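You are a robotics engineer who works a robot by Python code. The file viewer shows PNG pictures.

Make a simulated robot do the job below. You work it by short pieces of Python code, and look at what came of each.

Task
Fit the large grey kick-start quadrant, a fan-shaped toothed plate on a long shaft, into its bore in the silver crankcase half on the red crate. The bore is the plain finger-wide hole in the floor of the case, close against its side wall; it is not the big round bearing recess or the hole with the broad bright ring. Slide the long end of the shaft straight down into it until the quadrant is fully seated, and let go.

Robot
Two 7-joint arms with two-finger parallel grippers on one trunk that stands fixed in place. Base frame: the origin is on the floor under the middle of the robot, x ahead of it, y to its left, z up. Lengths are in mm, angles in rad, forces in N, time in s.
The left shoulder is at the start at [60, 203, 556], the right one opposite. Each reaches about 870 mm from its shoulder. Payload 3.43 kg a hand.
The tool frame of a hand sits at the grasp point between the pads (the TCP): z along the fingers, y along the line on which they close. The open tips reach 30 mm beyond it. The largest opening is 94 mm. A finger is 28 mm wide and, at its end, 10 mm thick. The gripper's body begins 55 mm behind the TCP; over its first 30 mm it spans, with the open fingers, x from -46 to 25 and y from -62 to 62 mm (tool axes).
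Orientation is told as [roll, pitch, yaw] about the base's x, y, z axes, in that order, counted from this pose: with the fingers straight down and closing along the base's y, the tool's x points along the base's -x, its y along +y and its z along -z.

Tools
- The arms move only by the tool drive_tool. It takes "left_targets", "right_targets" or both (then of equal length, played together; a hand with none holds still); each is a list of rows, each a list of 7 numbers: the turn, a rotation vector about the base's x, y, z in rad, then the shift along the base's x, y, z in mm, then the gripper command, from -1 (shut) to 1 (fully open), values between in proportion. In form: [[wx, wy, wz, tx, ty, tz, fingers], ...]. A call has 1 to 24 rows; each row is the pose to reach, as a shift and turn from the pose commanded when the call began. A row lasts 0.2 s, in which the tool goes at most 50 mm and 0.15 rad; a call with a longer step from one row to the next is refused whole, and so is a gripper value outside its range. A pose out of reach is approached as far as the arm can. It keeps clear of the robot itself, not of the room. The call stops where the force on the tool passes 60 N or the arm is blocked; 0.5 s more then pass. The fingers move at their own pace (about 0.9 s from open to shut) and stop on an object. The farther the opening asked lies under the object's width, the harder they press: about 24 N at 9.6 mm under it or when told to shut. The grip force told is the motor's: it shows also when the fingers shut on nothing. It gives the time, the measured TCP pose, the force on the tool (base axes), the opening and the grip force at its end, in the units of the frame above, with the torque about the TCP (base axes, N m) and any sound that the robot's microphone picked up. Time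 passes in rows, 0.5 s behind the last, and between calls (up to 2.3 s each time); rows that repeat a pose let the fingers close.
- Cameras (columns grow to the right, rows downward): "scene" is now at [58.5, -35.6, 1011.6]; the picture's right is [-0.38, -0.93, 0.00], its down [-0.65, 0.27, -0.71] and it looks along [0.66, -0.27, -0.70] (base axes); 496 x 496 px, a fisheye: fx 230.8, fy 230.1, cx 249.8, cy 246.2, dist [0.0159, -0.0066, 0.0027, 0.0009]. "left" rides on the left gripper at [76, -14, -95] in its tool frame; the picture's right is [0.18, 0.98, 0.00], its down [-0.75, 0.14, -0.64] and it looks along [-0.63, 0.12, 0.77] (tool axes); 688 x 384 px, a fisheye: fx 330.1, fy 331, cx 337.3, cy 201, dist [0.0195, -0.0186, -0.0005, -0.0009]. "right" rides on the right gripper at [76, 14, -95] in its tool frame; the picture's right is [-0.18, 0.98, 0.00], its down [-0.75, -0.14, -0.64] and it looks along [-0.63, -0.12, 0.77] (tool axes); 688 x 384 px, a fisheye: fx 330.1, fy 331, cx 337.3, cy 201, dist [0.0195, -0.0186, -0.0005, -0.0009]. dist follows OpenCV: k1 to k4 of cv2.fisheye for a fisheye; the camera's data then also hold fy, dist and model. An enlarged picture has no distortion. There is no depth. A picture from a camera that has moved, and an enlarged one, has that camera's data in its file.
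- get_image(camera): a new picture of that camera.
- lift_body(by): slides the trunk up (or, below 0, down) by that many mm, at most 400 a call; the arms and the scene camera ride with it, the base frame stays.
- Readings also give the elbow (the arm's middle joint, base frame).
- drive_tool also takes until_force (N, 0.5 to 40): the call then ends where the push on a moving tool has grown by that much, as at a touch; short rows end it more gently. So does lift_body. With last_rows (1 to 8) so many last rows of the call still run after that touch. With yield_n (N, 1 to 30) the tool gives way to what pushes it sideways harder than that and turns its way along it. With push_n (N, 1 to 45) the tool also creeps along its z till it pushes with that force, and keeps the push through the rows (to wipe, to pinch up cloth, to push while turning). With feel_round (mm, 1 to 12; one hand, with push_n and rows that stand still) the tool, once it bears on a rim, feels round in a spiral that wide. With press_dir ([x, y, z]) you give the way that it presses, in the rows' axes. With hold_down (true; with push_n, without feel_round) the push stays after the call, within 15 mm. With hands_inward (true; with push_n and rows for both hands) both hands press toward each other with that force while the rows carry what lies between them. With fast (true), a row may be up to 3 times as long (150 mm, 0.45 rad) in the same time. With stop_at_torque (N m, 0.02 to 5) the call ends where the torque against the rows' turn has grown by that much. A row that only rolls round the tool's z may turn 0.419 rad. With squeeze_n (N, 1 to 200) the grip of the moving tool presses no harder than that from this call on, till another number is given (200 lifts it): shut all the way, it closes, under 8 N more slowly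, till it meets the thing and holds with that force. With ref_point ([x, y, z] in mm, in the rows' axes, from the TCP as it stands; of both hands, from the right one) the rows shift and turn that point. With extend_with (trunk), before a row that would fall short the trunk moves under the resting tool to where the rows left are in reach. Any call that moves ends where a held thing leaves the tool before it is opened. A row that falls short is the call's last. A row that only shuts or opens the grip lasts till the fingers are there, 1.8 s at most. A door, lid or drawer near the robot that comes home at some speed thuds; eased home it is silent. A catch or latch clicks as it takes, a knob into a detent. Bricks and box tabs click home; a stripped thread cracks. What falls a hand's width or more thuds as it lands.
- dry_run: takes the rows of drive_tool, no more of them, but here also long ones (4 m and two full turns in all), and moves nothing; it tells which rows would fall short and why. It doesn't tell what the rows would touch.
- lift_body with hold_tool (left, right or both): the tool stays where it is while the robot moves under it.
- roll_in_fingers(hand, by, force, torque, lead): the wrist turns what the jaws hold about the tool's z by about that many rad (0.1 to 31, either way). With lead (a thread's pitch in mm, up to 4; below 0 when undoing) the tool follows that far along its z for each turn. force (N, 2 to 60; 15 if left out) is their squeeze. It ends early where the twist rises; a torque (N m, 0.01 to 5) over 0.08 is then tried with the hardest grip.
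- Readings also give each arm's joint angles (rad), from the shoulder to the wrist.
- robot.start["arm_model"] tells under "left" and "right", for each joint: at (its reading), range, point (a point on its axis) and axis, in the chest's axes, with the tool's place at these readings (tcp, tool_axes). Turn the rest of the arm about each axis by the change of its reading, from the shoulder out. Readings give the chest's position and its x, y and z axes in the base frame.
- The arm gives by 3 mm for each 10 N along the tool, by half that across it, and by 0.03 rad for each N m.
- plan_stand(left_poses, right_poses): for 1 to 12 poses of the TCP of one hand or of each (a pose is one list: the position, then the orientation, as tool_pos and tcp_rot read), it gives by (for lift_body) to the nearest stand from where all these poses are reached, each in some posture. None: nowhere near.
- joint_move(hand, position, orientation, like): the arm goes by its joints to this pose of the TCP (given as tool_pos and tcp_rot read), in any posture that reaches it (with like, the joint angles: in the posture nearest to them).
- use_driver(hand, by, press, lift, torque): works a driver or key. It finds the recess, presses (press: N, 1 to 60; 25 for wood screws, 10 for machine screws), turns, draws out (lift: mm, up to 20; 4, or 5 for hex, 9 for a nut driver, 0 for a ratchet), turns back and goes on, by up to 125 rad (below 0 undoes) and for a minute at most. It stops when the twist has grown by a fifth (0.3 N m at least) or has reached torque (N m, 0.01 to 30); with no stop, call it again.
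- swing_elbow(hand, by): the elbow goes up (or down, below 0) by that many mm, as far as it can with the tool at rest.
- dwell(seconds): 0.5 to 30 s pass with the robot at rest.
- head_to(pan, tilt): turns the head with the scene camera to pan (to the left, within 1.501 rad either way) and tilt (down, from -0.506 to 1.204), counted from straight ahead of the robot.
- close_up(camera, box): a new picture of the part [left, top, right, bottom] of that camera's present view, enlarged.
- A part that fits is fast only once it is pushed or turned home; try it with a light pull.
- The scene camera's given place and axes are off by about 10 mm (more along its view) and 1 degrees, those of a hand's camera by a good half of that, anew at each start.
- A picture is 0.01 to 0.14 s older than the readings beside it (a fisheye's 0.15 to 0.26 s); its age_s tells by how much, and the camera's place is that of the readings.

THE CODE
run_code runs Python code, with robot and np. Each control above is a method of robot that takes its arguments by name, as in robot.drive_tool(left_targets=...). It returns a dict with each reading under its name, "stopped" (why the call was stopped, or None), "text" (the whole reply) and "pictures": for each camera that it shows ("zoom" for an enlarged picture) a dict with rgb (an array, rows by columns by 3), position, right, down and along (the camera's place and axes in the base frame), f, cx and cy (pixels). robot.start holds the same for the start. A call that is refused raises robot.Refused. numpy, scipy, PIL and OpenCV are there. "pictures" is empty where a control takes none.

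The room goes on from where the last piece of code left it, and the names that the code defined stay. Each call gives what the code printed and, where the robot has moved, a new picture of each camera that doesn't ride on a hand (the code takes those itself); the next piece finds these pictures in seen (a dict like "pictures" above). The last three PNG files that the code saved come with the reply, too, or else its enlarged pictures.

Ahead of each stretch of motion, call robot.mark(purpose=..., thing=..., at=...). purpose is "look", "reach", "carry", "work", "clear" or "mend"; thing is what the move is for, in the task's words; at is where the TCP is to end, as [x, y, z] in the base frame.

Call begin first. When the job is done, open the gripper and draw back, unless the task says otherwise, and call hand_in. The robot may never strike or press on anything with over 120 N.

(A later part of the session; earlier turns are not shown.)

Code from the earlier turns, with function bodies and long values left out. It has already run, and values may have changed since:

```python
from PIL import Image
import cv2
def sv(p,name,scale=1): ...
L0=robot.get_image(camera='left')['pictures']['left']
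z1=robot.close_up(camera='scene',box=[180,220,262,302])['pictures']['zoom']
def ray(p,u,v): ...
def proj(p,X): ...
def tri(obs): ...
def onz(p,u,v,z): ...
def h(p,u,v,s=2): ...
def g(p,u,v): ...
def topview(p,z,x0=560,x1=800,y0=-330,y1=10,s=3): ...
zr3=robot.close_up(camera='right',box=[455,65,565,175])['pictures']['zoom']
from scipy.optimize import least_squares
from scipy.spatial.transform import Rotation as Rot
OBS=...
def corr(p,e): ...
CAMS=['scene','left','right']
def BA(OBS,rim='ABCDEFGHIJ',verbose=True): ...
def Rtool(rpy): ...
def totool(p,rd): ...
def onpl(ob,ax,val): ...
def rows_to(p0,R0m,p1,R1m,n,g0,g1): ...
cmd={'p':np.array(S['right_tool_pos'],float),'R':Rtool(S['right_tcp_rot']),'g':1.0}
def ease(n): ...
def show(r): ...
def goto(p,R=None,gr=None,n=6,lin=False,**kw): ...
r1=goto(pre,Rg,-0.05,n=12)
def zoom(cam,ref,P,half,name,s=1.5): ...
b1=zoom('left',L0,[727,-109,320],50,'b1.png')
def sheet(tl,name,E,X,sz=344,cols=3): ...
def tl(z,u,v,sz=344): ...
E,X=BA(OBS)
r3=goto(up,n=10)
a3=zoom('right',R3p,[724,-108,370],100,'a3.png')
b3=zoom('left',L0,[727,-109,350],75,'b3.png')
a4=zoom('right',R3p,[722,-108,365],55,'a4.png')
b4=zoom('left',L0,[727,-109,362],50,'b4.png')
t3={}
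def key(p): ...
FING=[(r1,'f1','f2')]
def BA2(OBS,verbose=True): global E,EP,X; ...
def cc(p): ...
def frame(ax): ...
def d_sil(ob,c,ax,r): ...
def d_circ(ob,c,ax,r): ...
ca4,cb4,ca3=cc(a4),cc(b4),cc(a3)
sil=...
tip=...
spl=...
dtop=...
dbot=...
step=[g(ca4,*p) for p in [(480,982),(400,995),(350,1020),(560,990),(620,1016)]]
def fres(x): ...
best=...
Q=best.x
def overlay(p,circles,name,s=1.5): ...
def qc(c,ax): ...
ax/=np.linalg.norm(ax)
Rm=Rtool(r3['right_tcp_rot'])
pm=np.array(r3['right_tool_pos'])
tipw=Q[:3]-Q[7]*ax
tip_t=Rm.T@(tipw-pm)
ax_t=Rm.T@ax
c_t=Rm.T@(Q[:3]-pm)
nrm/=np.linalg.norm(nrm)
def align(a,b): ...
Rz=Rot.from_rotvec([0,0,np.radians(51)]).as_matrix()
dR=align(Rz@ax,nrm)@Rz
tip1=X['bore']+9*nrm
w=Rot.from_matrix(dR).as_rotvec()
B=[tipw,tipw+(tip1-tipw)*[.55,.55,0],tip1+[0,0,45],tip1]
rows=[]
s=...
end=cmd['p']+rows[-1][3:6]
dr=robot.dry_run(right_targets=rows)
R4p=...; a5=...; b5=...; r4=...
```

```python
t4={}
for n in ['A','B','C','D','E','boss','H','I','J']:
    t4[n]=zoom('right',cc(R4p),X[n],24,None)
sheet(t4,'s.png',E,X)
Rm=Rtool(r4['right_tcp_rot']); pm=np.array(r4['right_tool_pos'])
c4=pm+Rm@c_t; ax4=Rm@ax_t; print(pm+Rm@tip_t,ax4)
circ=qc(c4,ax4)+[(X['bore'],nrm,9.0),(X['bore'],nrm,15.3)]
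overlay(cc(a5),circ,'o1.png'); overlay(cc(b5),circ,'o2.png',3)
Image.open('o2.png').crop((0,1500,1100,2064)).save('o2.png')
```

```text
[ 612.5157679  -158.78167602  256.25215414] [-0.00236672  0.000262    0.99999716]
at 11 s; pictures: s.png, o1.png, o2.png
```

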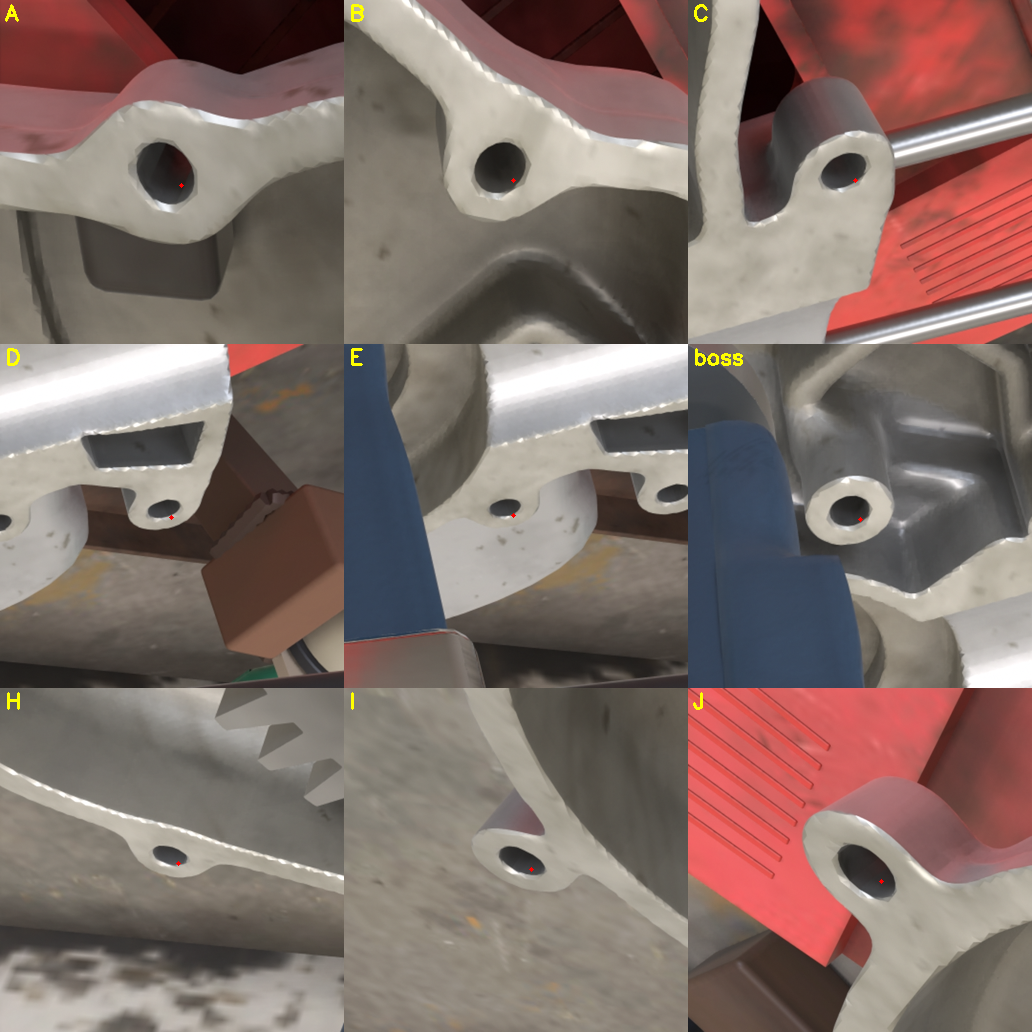

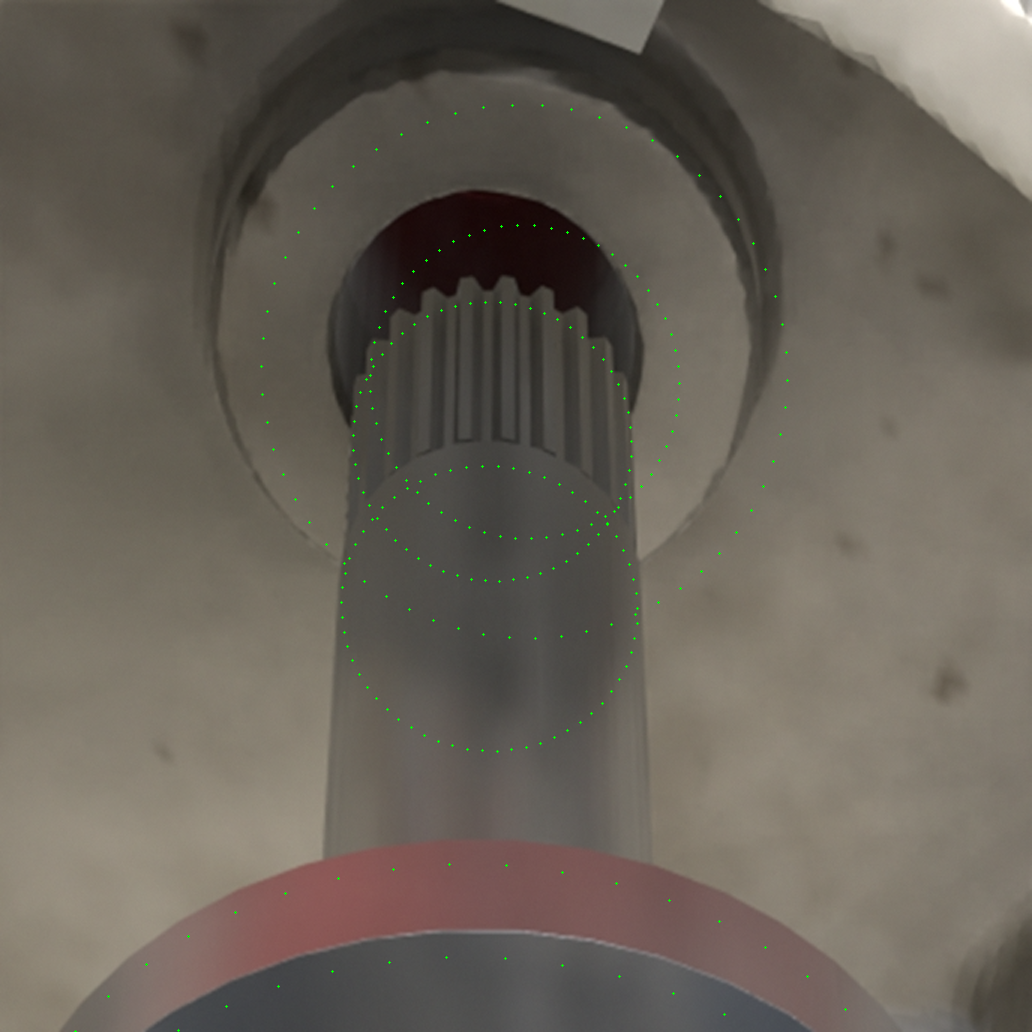

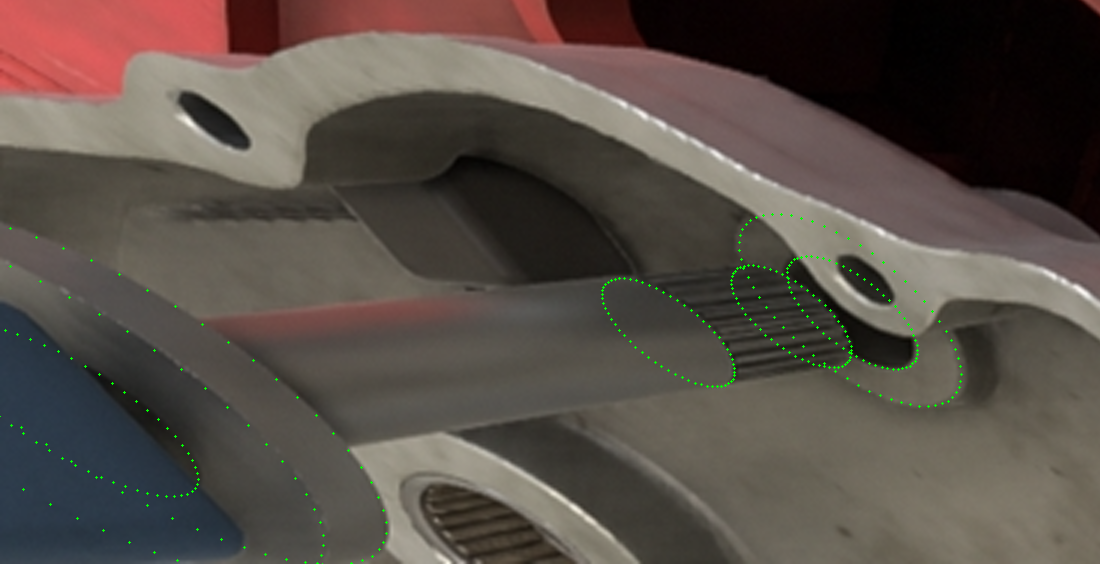

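```python
for n,uv in {'A':(165,173),'B':(501,168),'C':(843,171),'D':(164,509),'E':(505,508),'boss':(849,511),'H':(170,856),'I':(522,860),'J':(867,871)}.items(): OBS[n].append(tl(t4[n],*uv))
OBS['A'].append(h(b5,214,1621,3)); OBS['B'].append(h(b5,865,1779,3))
bedge=[(485,190),(400,213),(350,265),(328,345),(336,398),(349,425),(560,210),(615,262),(643,350),(636,400)]
el=cv2.fitEllipse(np.array(bedge,np.float32)); print(el)
A_=np.c_[2*np.array(bedge),np.ones(len(bedge))]; cb=np.linalg.lstsq(A_,(np.array(bedge)**2).sum(1),rcond=None)[0]; print(cb[:2])
OBS['bore'].append(g(a5,cb[0],cb[1]))
BA2(OBS)
ca5,cb5=cc(a5),cc(b5)
sil=[g(ca5,*p) for p in [(339,570),(331,720),(324,850),(638,560),(646,720),(652,850)]]+[h(cb5,u,v+1500,3) for u,v in [(210,318),(460,291),(360,443),(560,413),(720,388)]]
tip=[g(ca5,*p) for p in [(468,276),(506,276),(545,286),(431,287),(400,309),(580,308),(604,337),(376,340),(623,374),(359,376)]]
spl=[g(ca5,*p) for p in [(487,440),(420,456),(372,494),(555,456),(605,495)]]+[h(cb5,u,v+1500,3) for u,v in [(640,282),(700,322),(733,370)]]
dtop=[g(ca5,*p) for p in [(485,930),(300,957),(170,1015),(680,962),(790,1019)]]
dbot=[g(ca5,*p) for p in [(480,839),(300,866),(150,948),(700,879),(850,986)]]
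def f2(x):
    c=x[:3]; ax=np.array([x[3],x[4],1]); ax/=np.linalg.norm(ax); r,Rd,L,Ls,T,Hs=Q[5:]
    return [d_sil(o,c,ax,r) for o in sil]+[d_circ(o,c-L*ax,ax,r) for o in tip]+[d_circ(o,c-Ls*ax,ax,r) for o in spl]+[d_circ(o,c,ax,Rd) for o in dtop]+[d_circ(o,c-T*ax,ax,Rd) for o in dbot]
s=least_squares(f2,list(c4)+[0,0]); print(s.x.round(4),np.round(s.fun,2))
c5=s.x[:3]; ax5=np.array([s.x[3],s.x[4],1]); ax5/=np.linalg.norm(ax5); tip5=c5-Q[7]*ax5
sb=least_squares(lambda x:[d_circ(g(ca5,*p),np.array([x[0],x[1],X['bore'][2]]),nrm,x[2]) for p in bedge],list(X['bore'][:2])+[9]); print('bore',sb.x,X['bore'],np.round(sb.fun,2)); print('tip',tip5)
# same, carried rigidly in the camera's frame
def axes(p): return np.stack([p['right'],p['down'],p['along']],1)
M=axes(ca5)@axes(ca4).T; print('rigid',ca5['position']+M@(tipw-ca4['position']),M@ax)
```

```text
((485.45489501953125, 349.2754821777344), (312.93292236328125, 321.29852294921875), 149.64967346191406)
[485.16127402 347.72502412]
scene [5.2 5.9 5.4] [-0.0284  0.0017  0.0095]
left [-0.5 -1.8  1.4] [-0.0031 -0.0015  0.0095]
right [5.6 3.  2.6] [ 0.0013 -0.0014 -0.0048]
('left', np.float64(524.2)) [ 0.  -0.1  0.1] [-0.0002 -0.0002  0.0002]
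('left', np.float64(524.4)) [-0.2  0.  -0.1] [-0.0002 -0.0003  0.0001]
('left', np.float64(524.4)) [ 0.1 -0.  -0.1] [ 0.      0.0003 -0.0003]
('left', np.float64(524.5)) [0.1 0.  0. ] [0.0002 0.0001 0.0004]
('right', np.float64(467.7)) [-0.2  0.1 -0.2] [-0.001  -0.0009 -0.0009]
('right', np.float64(517.3)) [ 0.2  0.5 -0.1] [-0.0014 -0.0003 -0.0003]
('right', np.float64(647.5)) [ 0.  -0.4  0.7] [0.0011 0.0011 0.0017]
('right', np.float64(649.3)) [ 0.  -0.1 -0.2] [ 0.0014  0.0001 -0.0005]
('scene', np.float64(58.5)) [0. 0. 0.] [-0.0002  0.      0.0001]
A [ 593.8 -204.7  275.5] [0.3, 0.2, 0.1, 0.1, 0.1, 0.0, 0.1]
B [ 599.7 -120.4  276.3] [0.1, 0.2, 0.2, 0.1, 0.2]
C [631.6 -48.  276.1] [0.2, 0.0, 0.2, 0.1, 0.1, 0.1]
boss [ 663.5 -104.   275.9] [0.1, 0.1, 0.2, 0.2, 0.1, 0.1]
D [729.9 -10.5 276.3] [0.2, 0.2, 0.1, 0.2, 0.1]
E [742.  -46.4 276.1] [0.2, 0.5, 0.1, 0.1, 0.2, 0.0]
F [ 790.8 -128.1  276. ] [0.1, 0.1, 0.0, 0.2, 0.1]
G [ 785.4 -196.9  275.5] [0.1, 0.1, 0.2, 0.2]
H [ 765.9 -267.   275.1] [0.1, 0.4, 0.0, 0.1, 0.1, 0.1]
I [ 716.3 -330.2  275.1] [0.2, 0.1, 0.1, 0.1, 0.2, 0.2]
J [ 606.7 -288.7  274.9] [0.1, 0.1, 0.1, 0.1, 0.1]
small [ 702.4 -178.4  247.1] [0.3, 0.1, 0.3]
bore [ 615.  -158.5  247.6] [0.2, 0.1, 0.2, 0.4]
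hex [ 632.8 -100.5  257.4] [0.2, 0.1, 0.0]
top [ 727.  -107.3  310.3] [0.2, 0.2, 0.0, 0.2]
notch [ 715.6 -124.1  283.1] [0.3, 0.0, 0.1, 0.1]
p1 [ 832.4 -215.2  244.6] [0.2, 0.1, 0.1, 0.2]
p2 [ 858.5 -197.4  244.6] [0.0, 0.0, 0.0]
tooth0 [ 691.3 -168.8  281.1] [0.4, 0.4]
toothN [ 764.2 -167.9  282.7] [0.3, 0.1, 0.2]
recess [ 726.8 -103.   250. ] [0.2, 0.2]
f1 [ 707.5 -123.1  331. ] [0.0, 0.0]
f2 [730.2 -82.1 332.6] [0.1, 0.1]
f1b [ 731.9 -138.6  334.6] [0.2, 0.2]
pk0 [ 711.8 -133.   283.4] [0.2, 0.2]
pk1 [ 702.1 -150.7  282.1] [0.0, 0.0]
K [ 736.8 -161.7  275.5] [0.1, 0.1]
rim [ -0.0002   0.0045 275.6603]
[ 613.5757 -157.8715  340.4826   -0.0059    0.006 ] [ 0.07  0.01 -0.03 -0.03  0.01  0.01 -0.21  0.07 -0.04  0.25  0.39  0.16
  0.14  0.16  0.14  0.02  0.12 -0.01 -0.14 -0.04 -0.16  0.1   0.07  0.04
  0.07  0.04 -0.24 -0.48 -0.    0.13  0.06  0.03  0.2   0.04  0.02  0.01
 -0.2   0.15 -0.22]
bore [ 615.09561574 -158.63116968    9.12904886] [ 614.97578496 -158.5139035   247.58641751] [-0.03  0.   -0.    0.01  0.03 -0.03  0.02 -0.    0.01 -0.01]
tip [ 614.06500179 -158.36712762  257.85252005]
rigid [ 614.80060922 -158.06045408  256.5934044 ] [-0.00711438  0.00441622  0.99996494]
at 11 s; pictures: none, as the robot has not moved
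```

```python
led=tri([g(ca5,640,52),g(cc(zr3),607,294)]); print('ledge',led,np.linalg.norm((led[0]-X['bore'])[:2]))
s5=robot.close_up(camera='scene',box=[195,240,245,290])['pictures']['zoom']; s5['cam']='scene'; sv(s5,'s5.png',2)
a6=zoom('right',cc(R4p),c5+[45,-40,0],75,'a6.png')
im=topview(cc(z1),250,x0=560,x1=760,y0=-300,y1=-60,s=4)
def px(P): return (int((-60-P[1])*4),int((760-P[0])*4))
b=X['bore']; an=np.radians(np.linspace(-39-31,-39+31,20))
cv2.polylines(im,[np.array([px(b)]+[px(b+71.5*np.array([np.cos(a),np.sin(a),0])) for a in an])],True,(0,255,0),1); cv2.circle(im,px(b),83,(0,255,0),1)
Image.fromarray(im).save('t1.png')
```

```text
ledge (array([ 591.8, -154.3,  263.3]), [0.1, 0.1]) 23.555763438257934
at 11 s; pictures: s5.png, a6.png, t1.png
```

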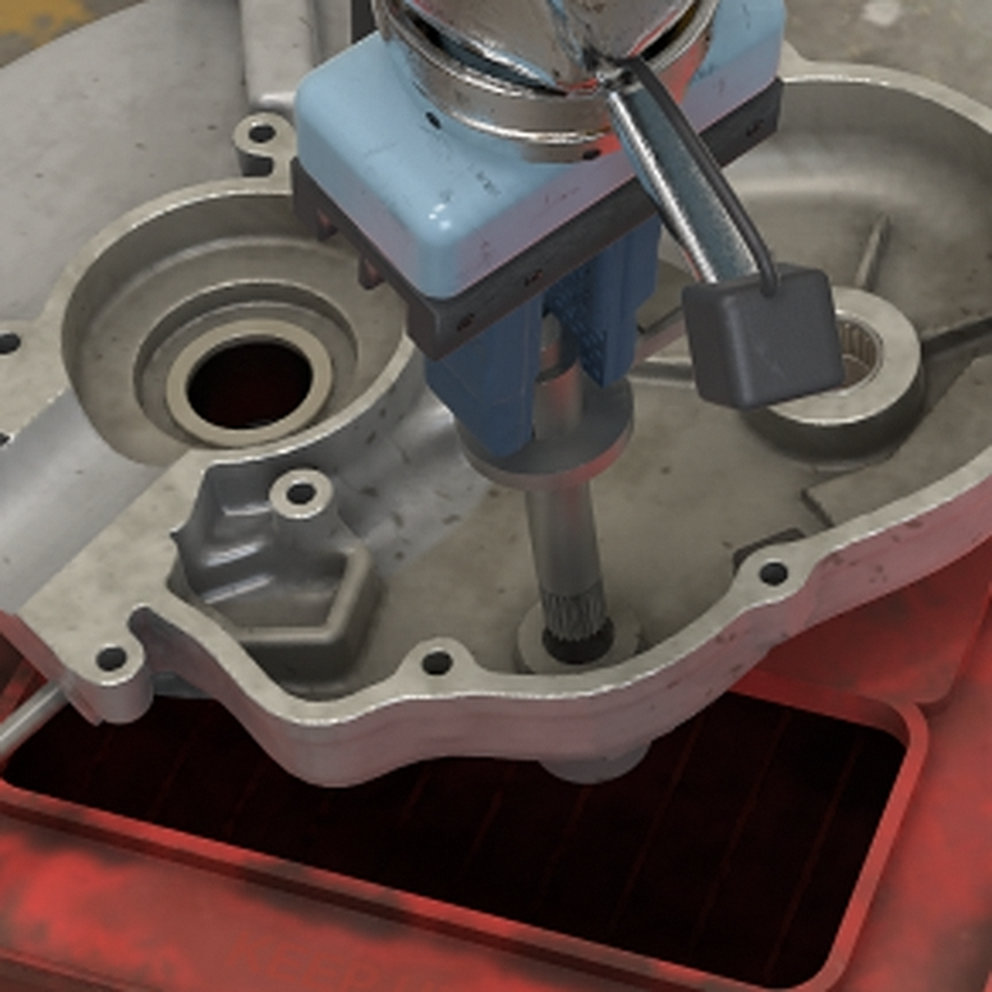

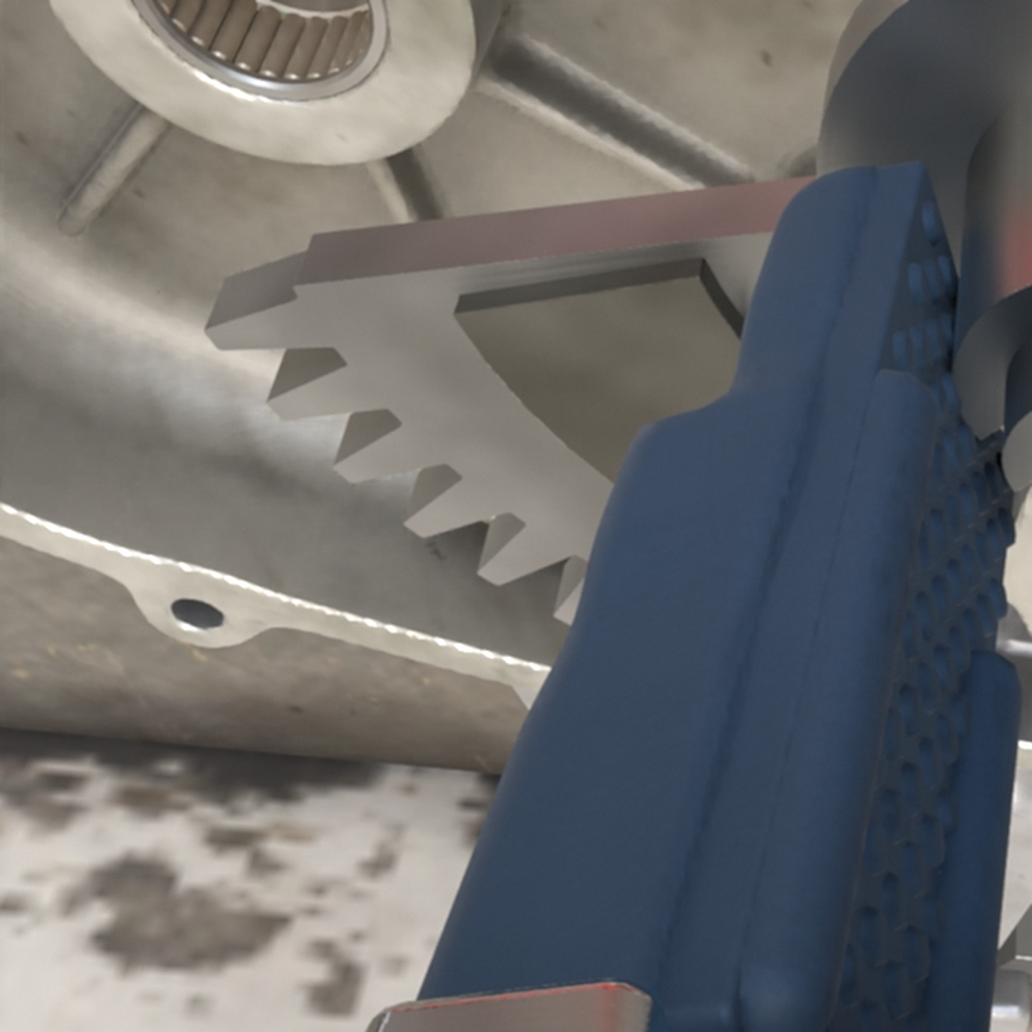

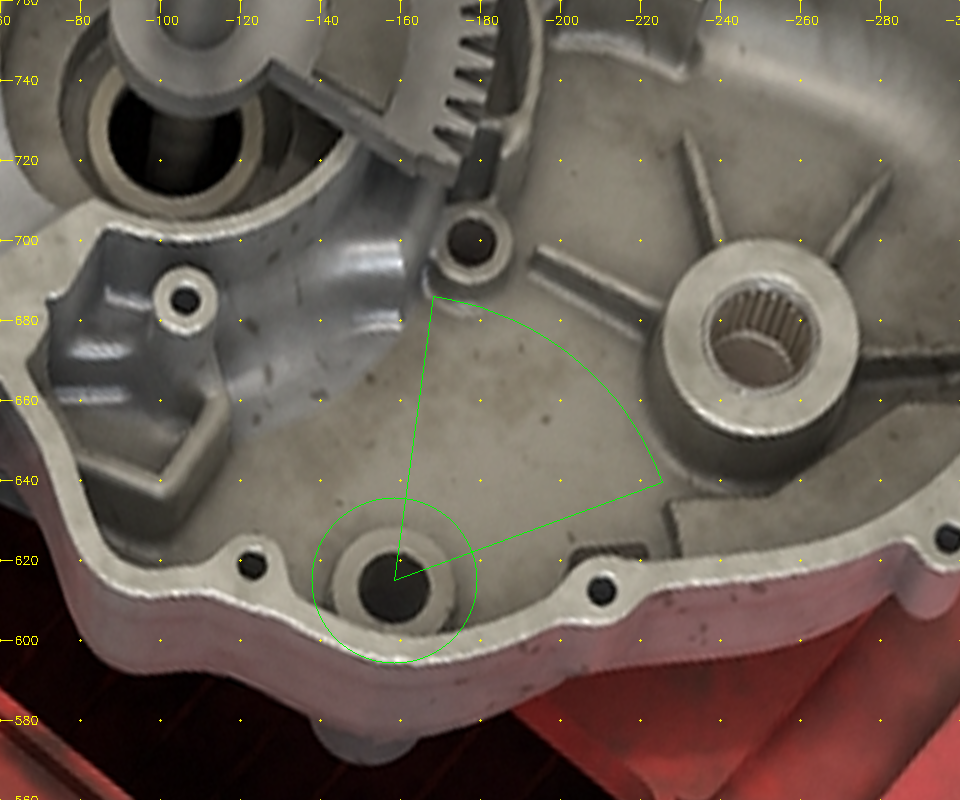

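```python
nrm=np.array([0,-0.003,1]); nrm/=np.linalg.norm(nrm)
dR=align(ax5,nrm); w=Rot.from_matrix(dR).as_rotvec(); lever=Rm@tip_t
rows=[]
depths=[3,7]+list(np.arange(11,86,4.9))+[87.5,90,92]
for i,dp in enumerate(depths):
    s=min(1,(i+1)/2); T=np.array([0.8,-0.3,0])*s-nrm*dp
    p=T+lever-Rot.from_rotvec(w*s).apply(lever)
    rows.append([float(a) for a in list(w*s)+list(p)+[-1]])
print(len(rows),rows[-1])
end=cmd['p']+rows[-1][3:6]
robot.mark(purpose='work',thing='kick-start quadrant into its bore',at=[float(end[0]),float(end[1]),288.])
r5=robot.drive_tool(right_targets=rows,until_force=8); show(r5); print(r5['text'])
R5p=robot.get_image(camera='right')['pictures']['right']; R5p['cam']='right'; sv(R5p,'r5.png',1.5)
a7=zoom('right',cc(R5p),X['bore']+[5,0,15],90,'a7.png')
b7=zoom('left',cc(L0),X['bore']+[40,0,10],40,'b7.png')
```

```text
21 [0.008998403074180403, 0.005921986310952031, 1.7765958932856088e-05, 1.5014654435284076, -1.0898918293553617, -91.99279414518462, -1.0]
stopped in row 5 (right hand): the force on the tool changed by as much as was asked; the commanded pose now lies on the row's line, as far along as the tool got {'tool_pos': [613.7, -159.0, 366.2], 'tcp_rot': [-0.004, -0.206, 0.364], 'contact_force': [-0.4, 1.0, -0.5], 'torque': [0.07, 0.01, -0.04], 'width': 19.9, 'grip_force': 23.8, 'joint angles': [0.122, 0.822, 0.271, 1.595, -0.791, 0.707, 0.251], 'elbow': [334.8, -295.0, 742.5]} [3.5, -0.7, 554.4] 12.5
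t: 12.5
left_tool_pos: [600.7, 170.2, 424.5]
left_tcp_rot: [0.001, 0.001, 0.0]
left_contact_force: [0.1, 0.2, 0.0]
left_torque: [0.04, -0.01, -0.01]
left_width: 94.0
left_grip_force: 0.0
left_joint angles: [-0.138, 0.771, -0.051, 1.436, -0.375, 1.004, 0.314]
left_elbow: [322.4, 246.8, 775.6]
right_tool_pos: [613.7, -159.0, 366.2]
right_tcp_rot: [-0.004, -0.206, 0.364]
right_contact_force: [-0.4, 1.0, -0.5]
right_torque: [0.07, 0.01, -0.04]
right_width: 19.9
right_grip_force: 23.8
right_joint angles: [0.122, 0.822, 0.271, 1.595, -0.791, 0.707, 0.251]
right_elbow: [334.8, -295.0, 742.5]
right joints allow a turn about the tool's z of: [4.014, -3.491]
trunk travel left (down, up): [-111.0, 139.0]
chest position: [3.5, -0.7, 554.4]
chest axes: [[1.0, 0.0, -0.0033], [0.0, 1.0, 0.0001], [0.0033, -0.0001, 1.0]]
head pan, tilt: [-0.389, 0.778]
stopped in row 5 (right hand): the force on the tool changed by as much as was asked; the commanded pose now lies on the row's line, as far along as the tool got
at 12 s; pictures: scene, r5.png, a7.png, b7.png
```

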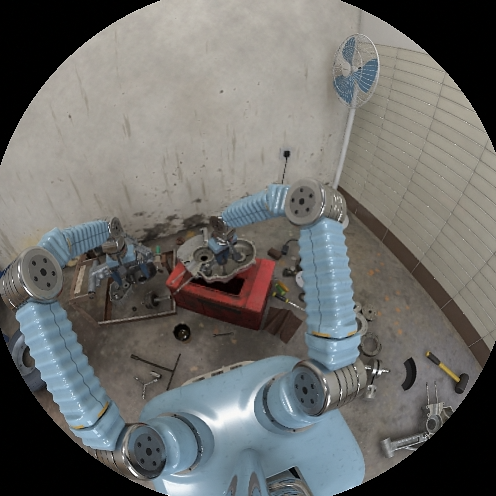

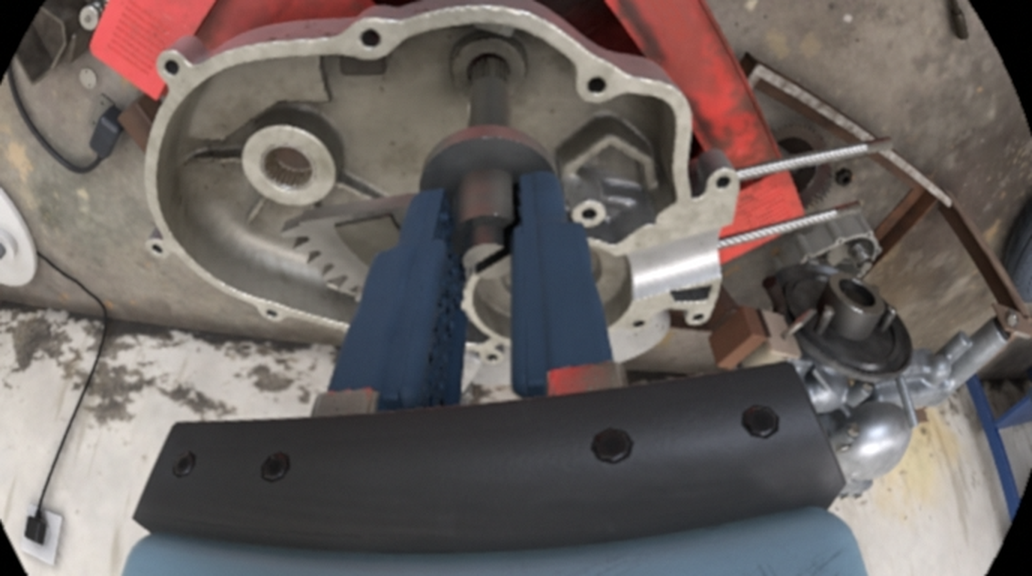

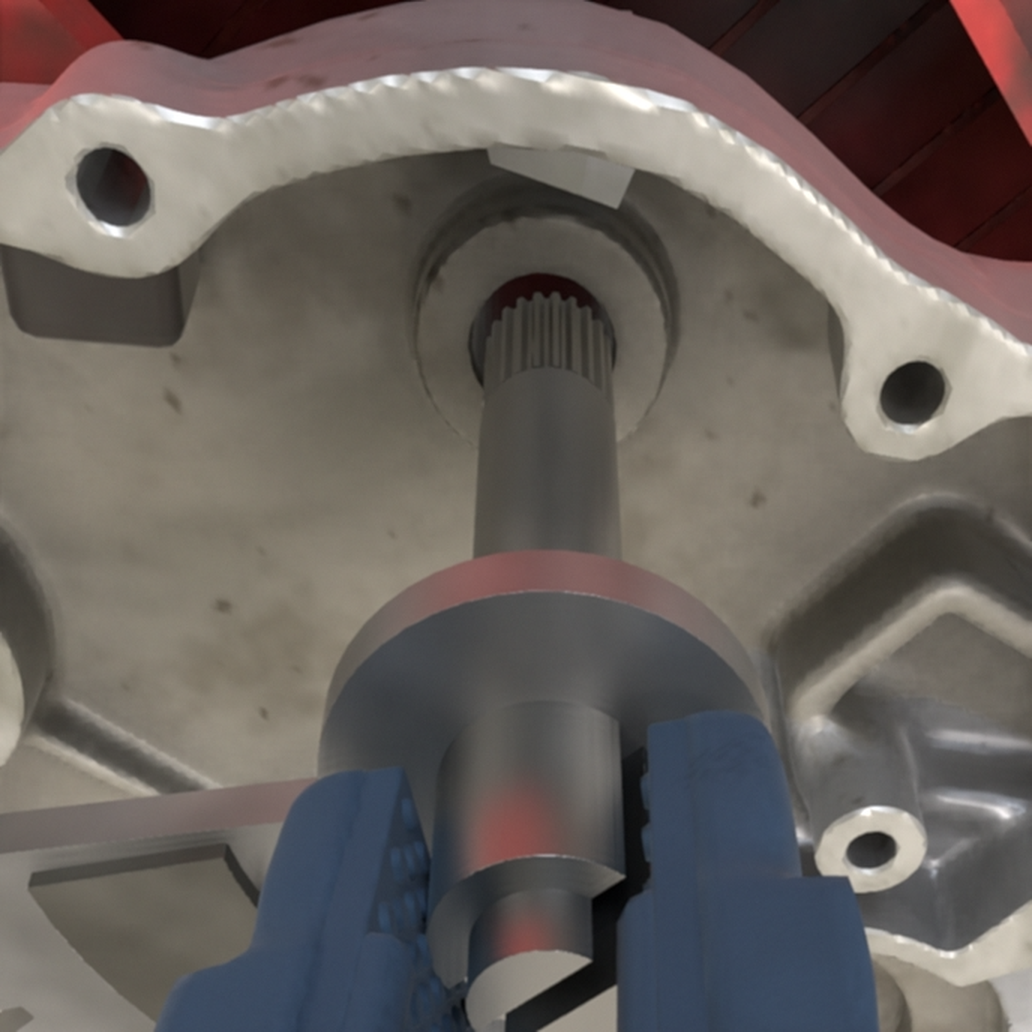

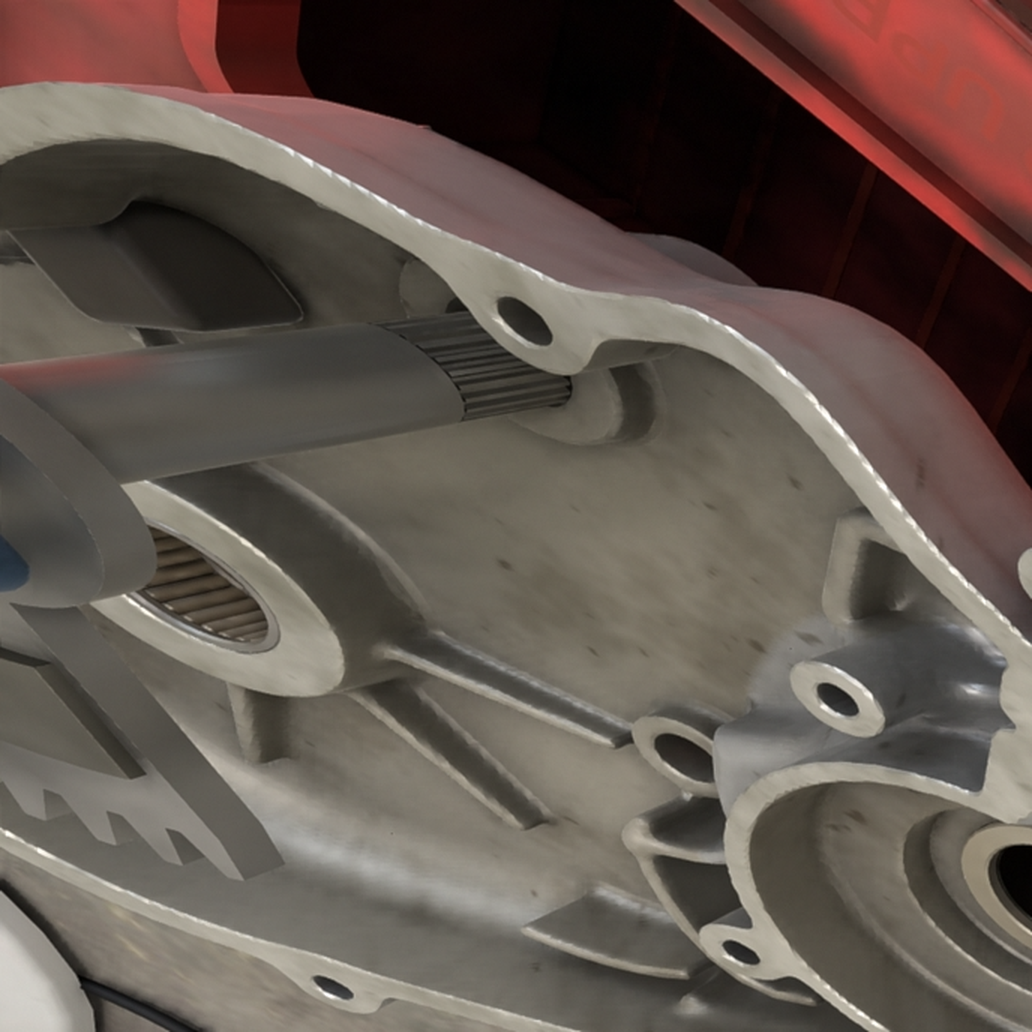

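```python
a8=zoom('right',cc(R5p),X['bore']+[0,0,8],30,'a8.png')
rd=robot.dry_run(right_targets=[[0,0,0,0,0,0,-1]]); print(rd.keys())
b8=zoom('left',cc(L0),X['bore']+[25,0,0],22,'b8.png')
print(a8['position'],a7['position'],b8['position'])
```

```text
dict_keys(['stopped', 'text', 'every row is in reach', 'pictures'])
[ 519.7 -179.6  445.3] [ 519.7 -179.6  445.3] [524.4 156.4 519.6]
at 12 s; pictures: scene, a8.png, b8.png
```

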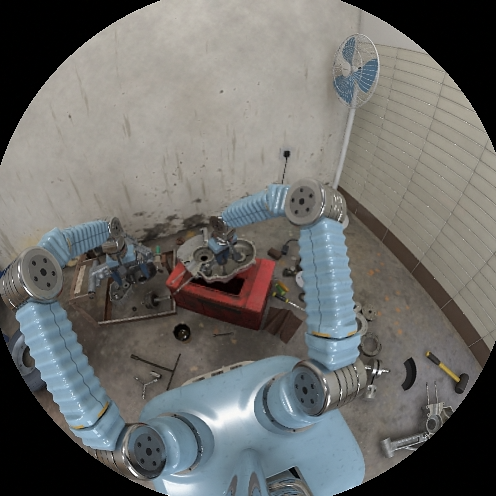

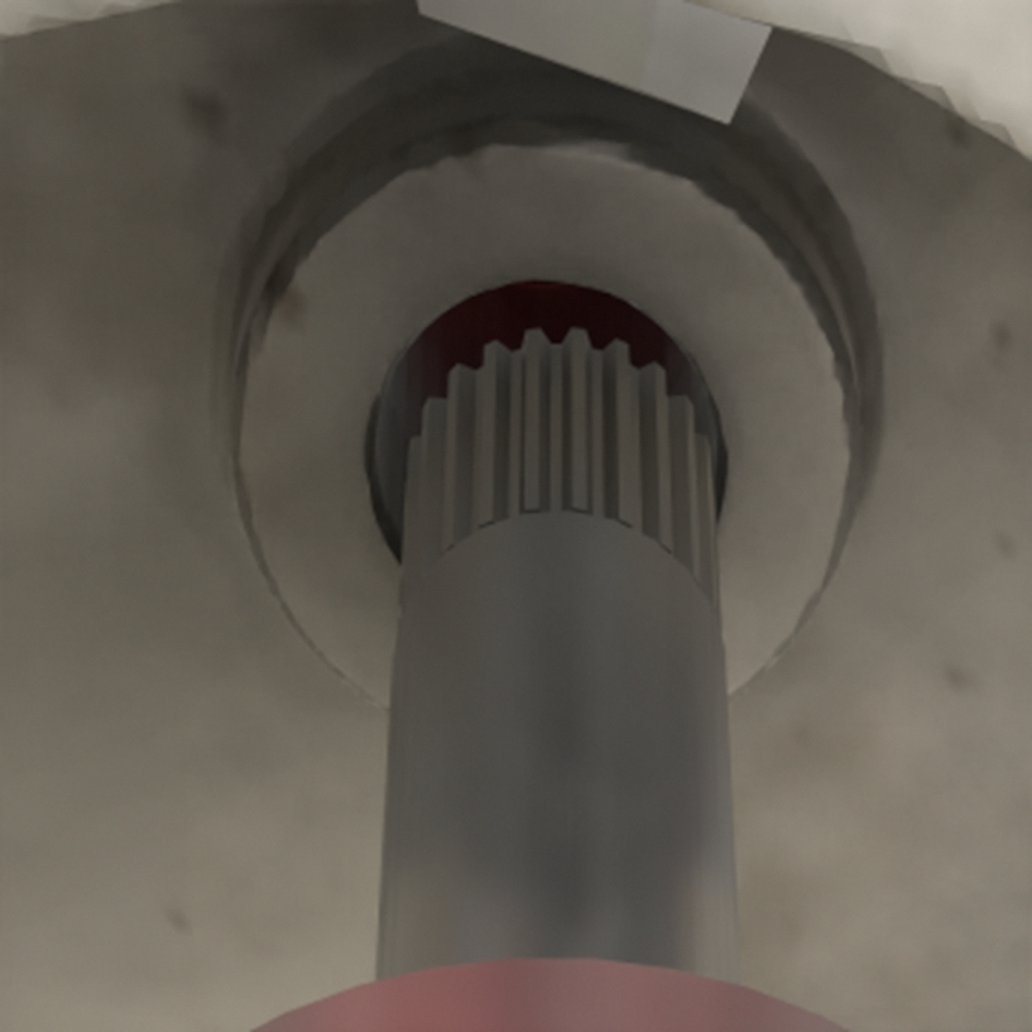

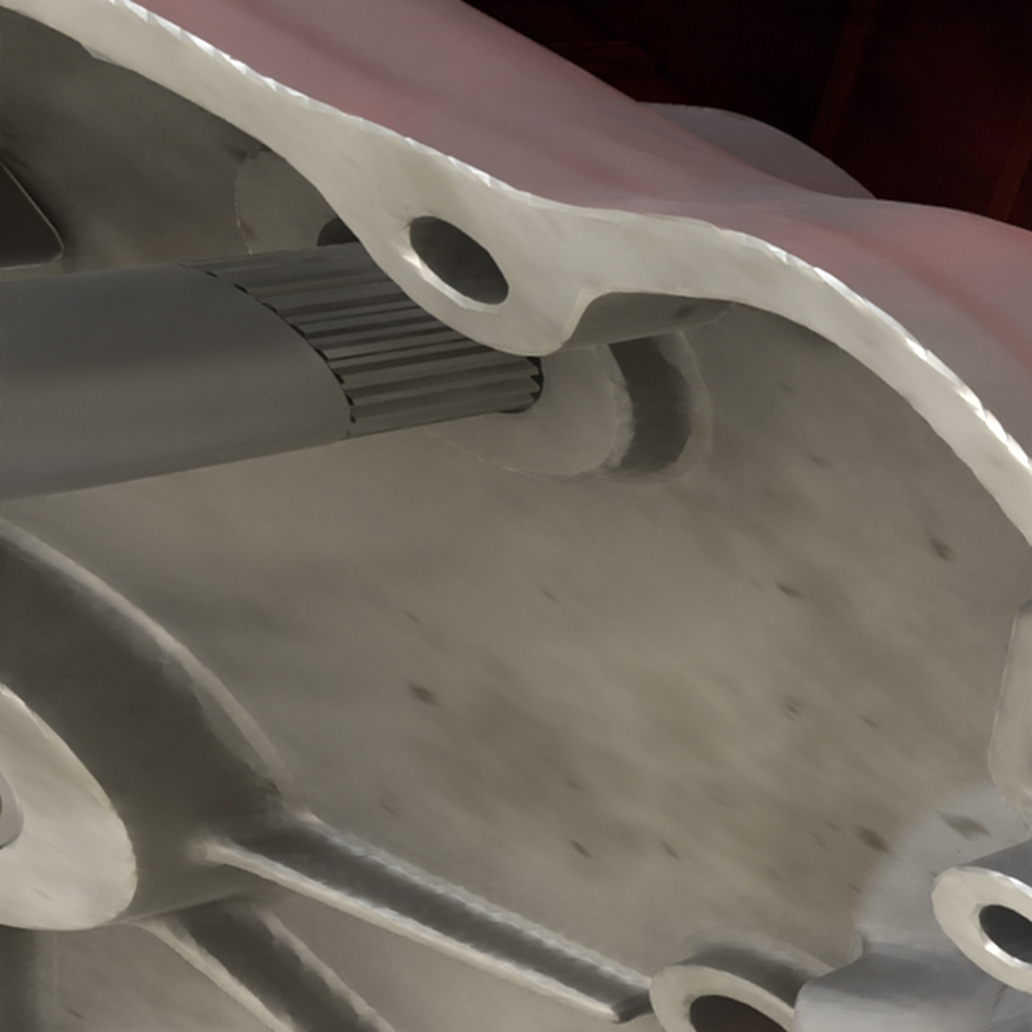

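```python
ca8=cc(a8); zb=X['bore'][2]
be=[(545,280),(450,305),(390,372),(365,460),(378,528),(398,563),(635,305),(700,370),(727,460),(719,520)]
tp=[(535,328),(578,327),(620,339),(493,340),(457,363),(658,363),(686,396),(430,398),(706,435),(413,437)]
sb=least_squares(lambda x:[d_circ(g(ca8,*p),np.array([x[0],x[1],zb]),nrm,x[2]) for p in be],list(X['bore'][:2])+[9])
st=least_squares(lambda x:[d_circ(g(ca8,*p),np.array([x[0],x[1],zb]),nrm,Q[5]) for p in tp],list(sb.x[:2]))
off=sb.x[:2]-st.x; print(sb.x,st.x,off,np.round(st.fun,2))
assert np.linalg.norm(off)<2
depths=[-0.3,1.5,5]+list(np.arange(9.8,74,4.9))+[76.5,79,81,83]
rows=[[0,0,0]+[float(a) for a in np.r_[off,0]-nrm*dp]+[-1.0] for dp in depths]
robot.mark(purpose='work',thing='kick-start quadrant into its bore',at=[613.,-160.,289.])
r6=robot.drive_tool(right_targets=rows,until_force=8); show(r6); print([l for l in r6['text'].split('\n') if 'sound' in l or 'heard' in l])
R6p=robot.get_image(camera='right')['pictures']['right']; R6p['cam']='right'; sv(R6p,'r6.png',1.5)
a9=zoom('right',cc(R6p),X['bore']+[5,0,15],100,'a9.png')
b9=zoom('left',cc(L0),X['bore']+[40,0,10],40,'b9.png')
```

```text
[ 614.4544903  -157.61437376    9.20457552] [ 615.21285097 -156.79794921] [-0.75836067 -0.81642454] [-0.    0.03  0.01  0.03  0.05 -0.   -0.06 -0.05 -0.03 -0.07]
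stopped in row 21 (right hand): the force on the tool changed by as much as was asked; the commanded pose now lies on the row's line, as far along as the tool got {'tool_pos': [612.7, -159.1, 289.9], 'tcp_rot': [-0.006, -0.206, 0.364], 'contact_force': [-0.9, -0.6, -1.2], 'torque': [0.01, 0.02, 0.01], 'width': 19.9, 'grip_force': 23.9, 'joint angles': [0.11, 0.956, 0.178, 1.583, -0.859, 0.562, 0.309], 'elbow': [358.5, -284.7, 701.9]} [3.5, -0.7, 554.4] 17.2
[]
at 17 s; pictures: scene, r6.png, a9.png, b9.png
```

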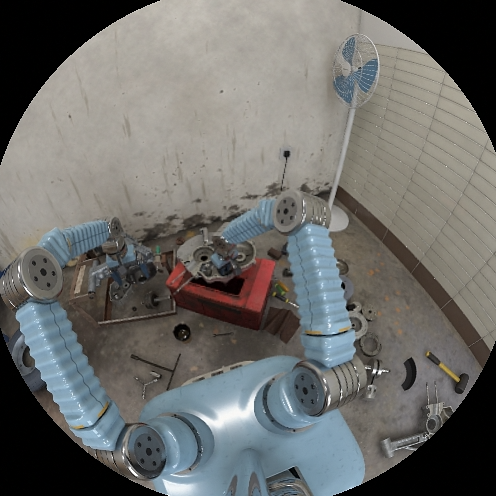

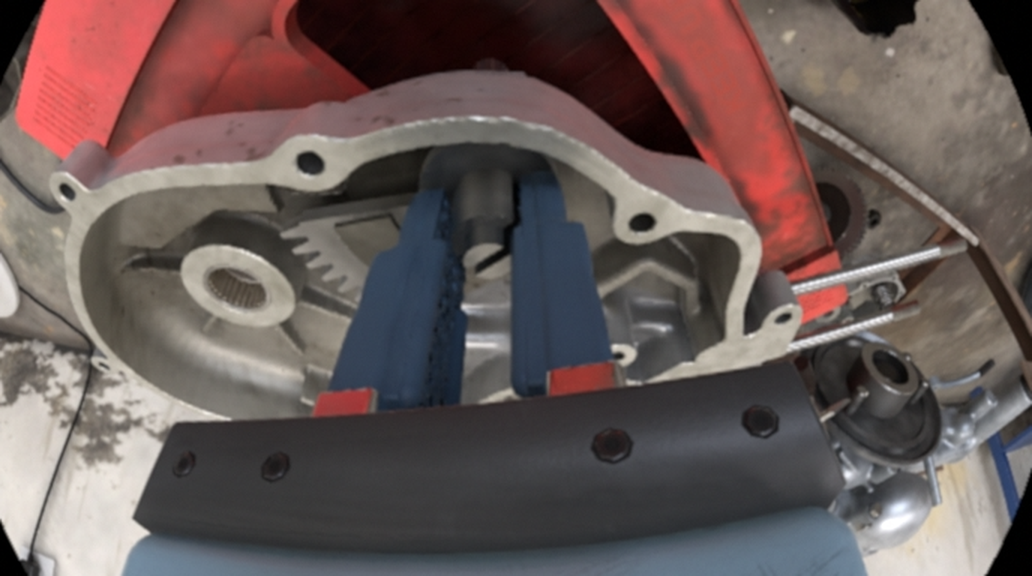

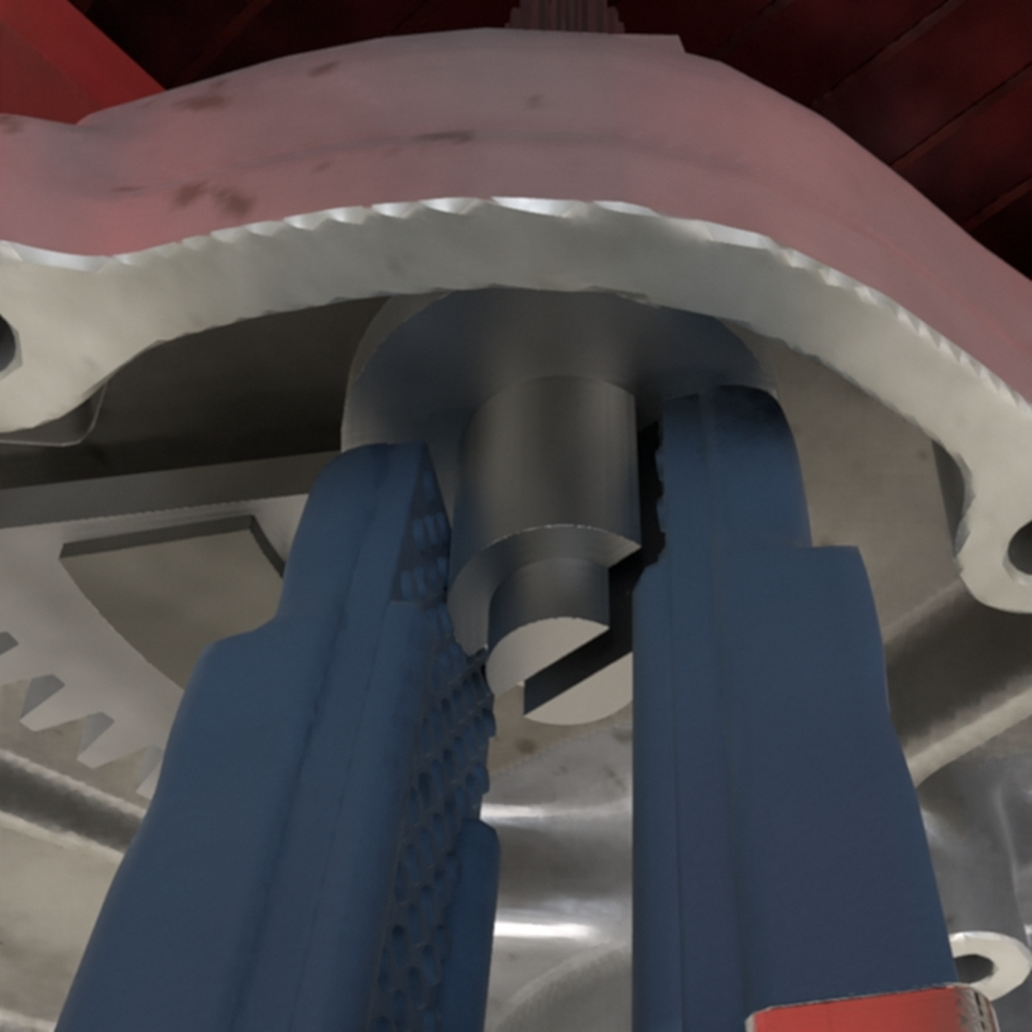

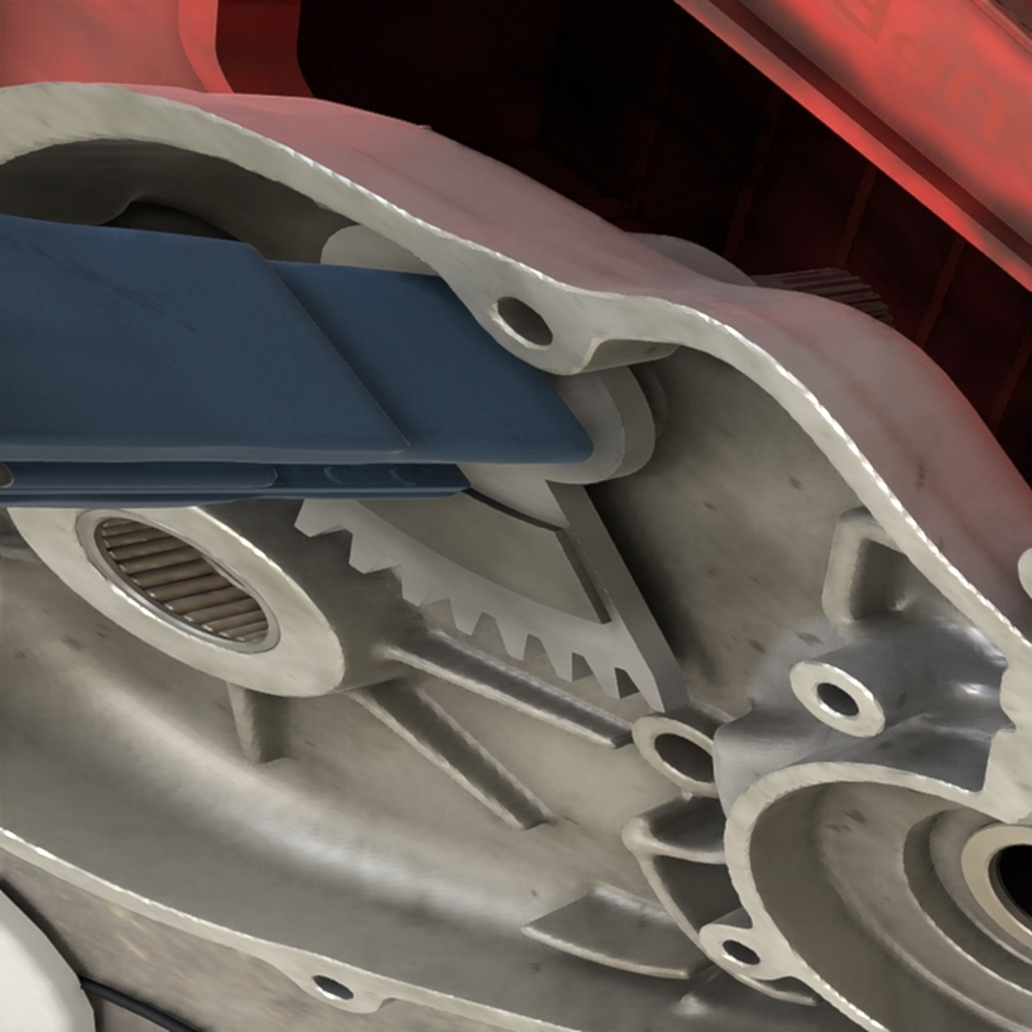

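```python
cb9=cc(b9)
print([ (proj(cb9,X[n])+.5)*1.5-.5 for n in ('B','boss','K')])
cs=X['bore']+Q[9]*nrm
overlay(cb9,qc(cs,nrm),'o1.png')
```

```text
[array([522.56495562, 320.66120711]), array([839.28072818, 698.67068217]), array([743.44515411, 951.60886168])]
at 17 s; pictures: o1.png
```

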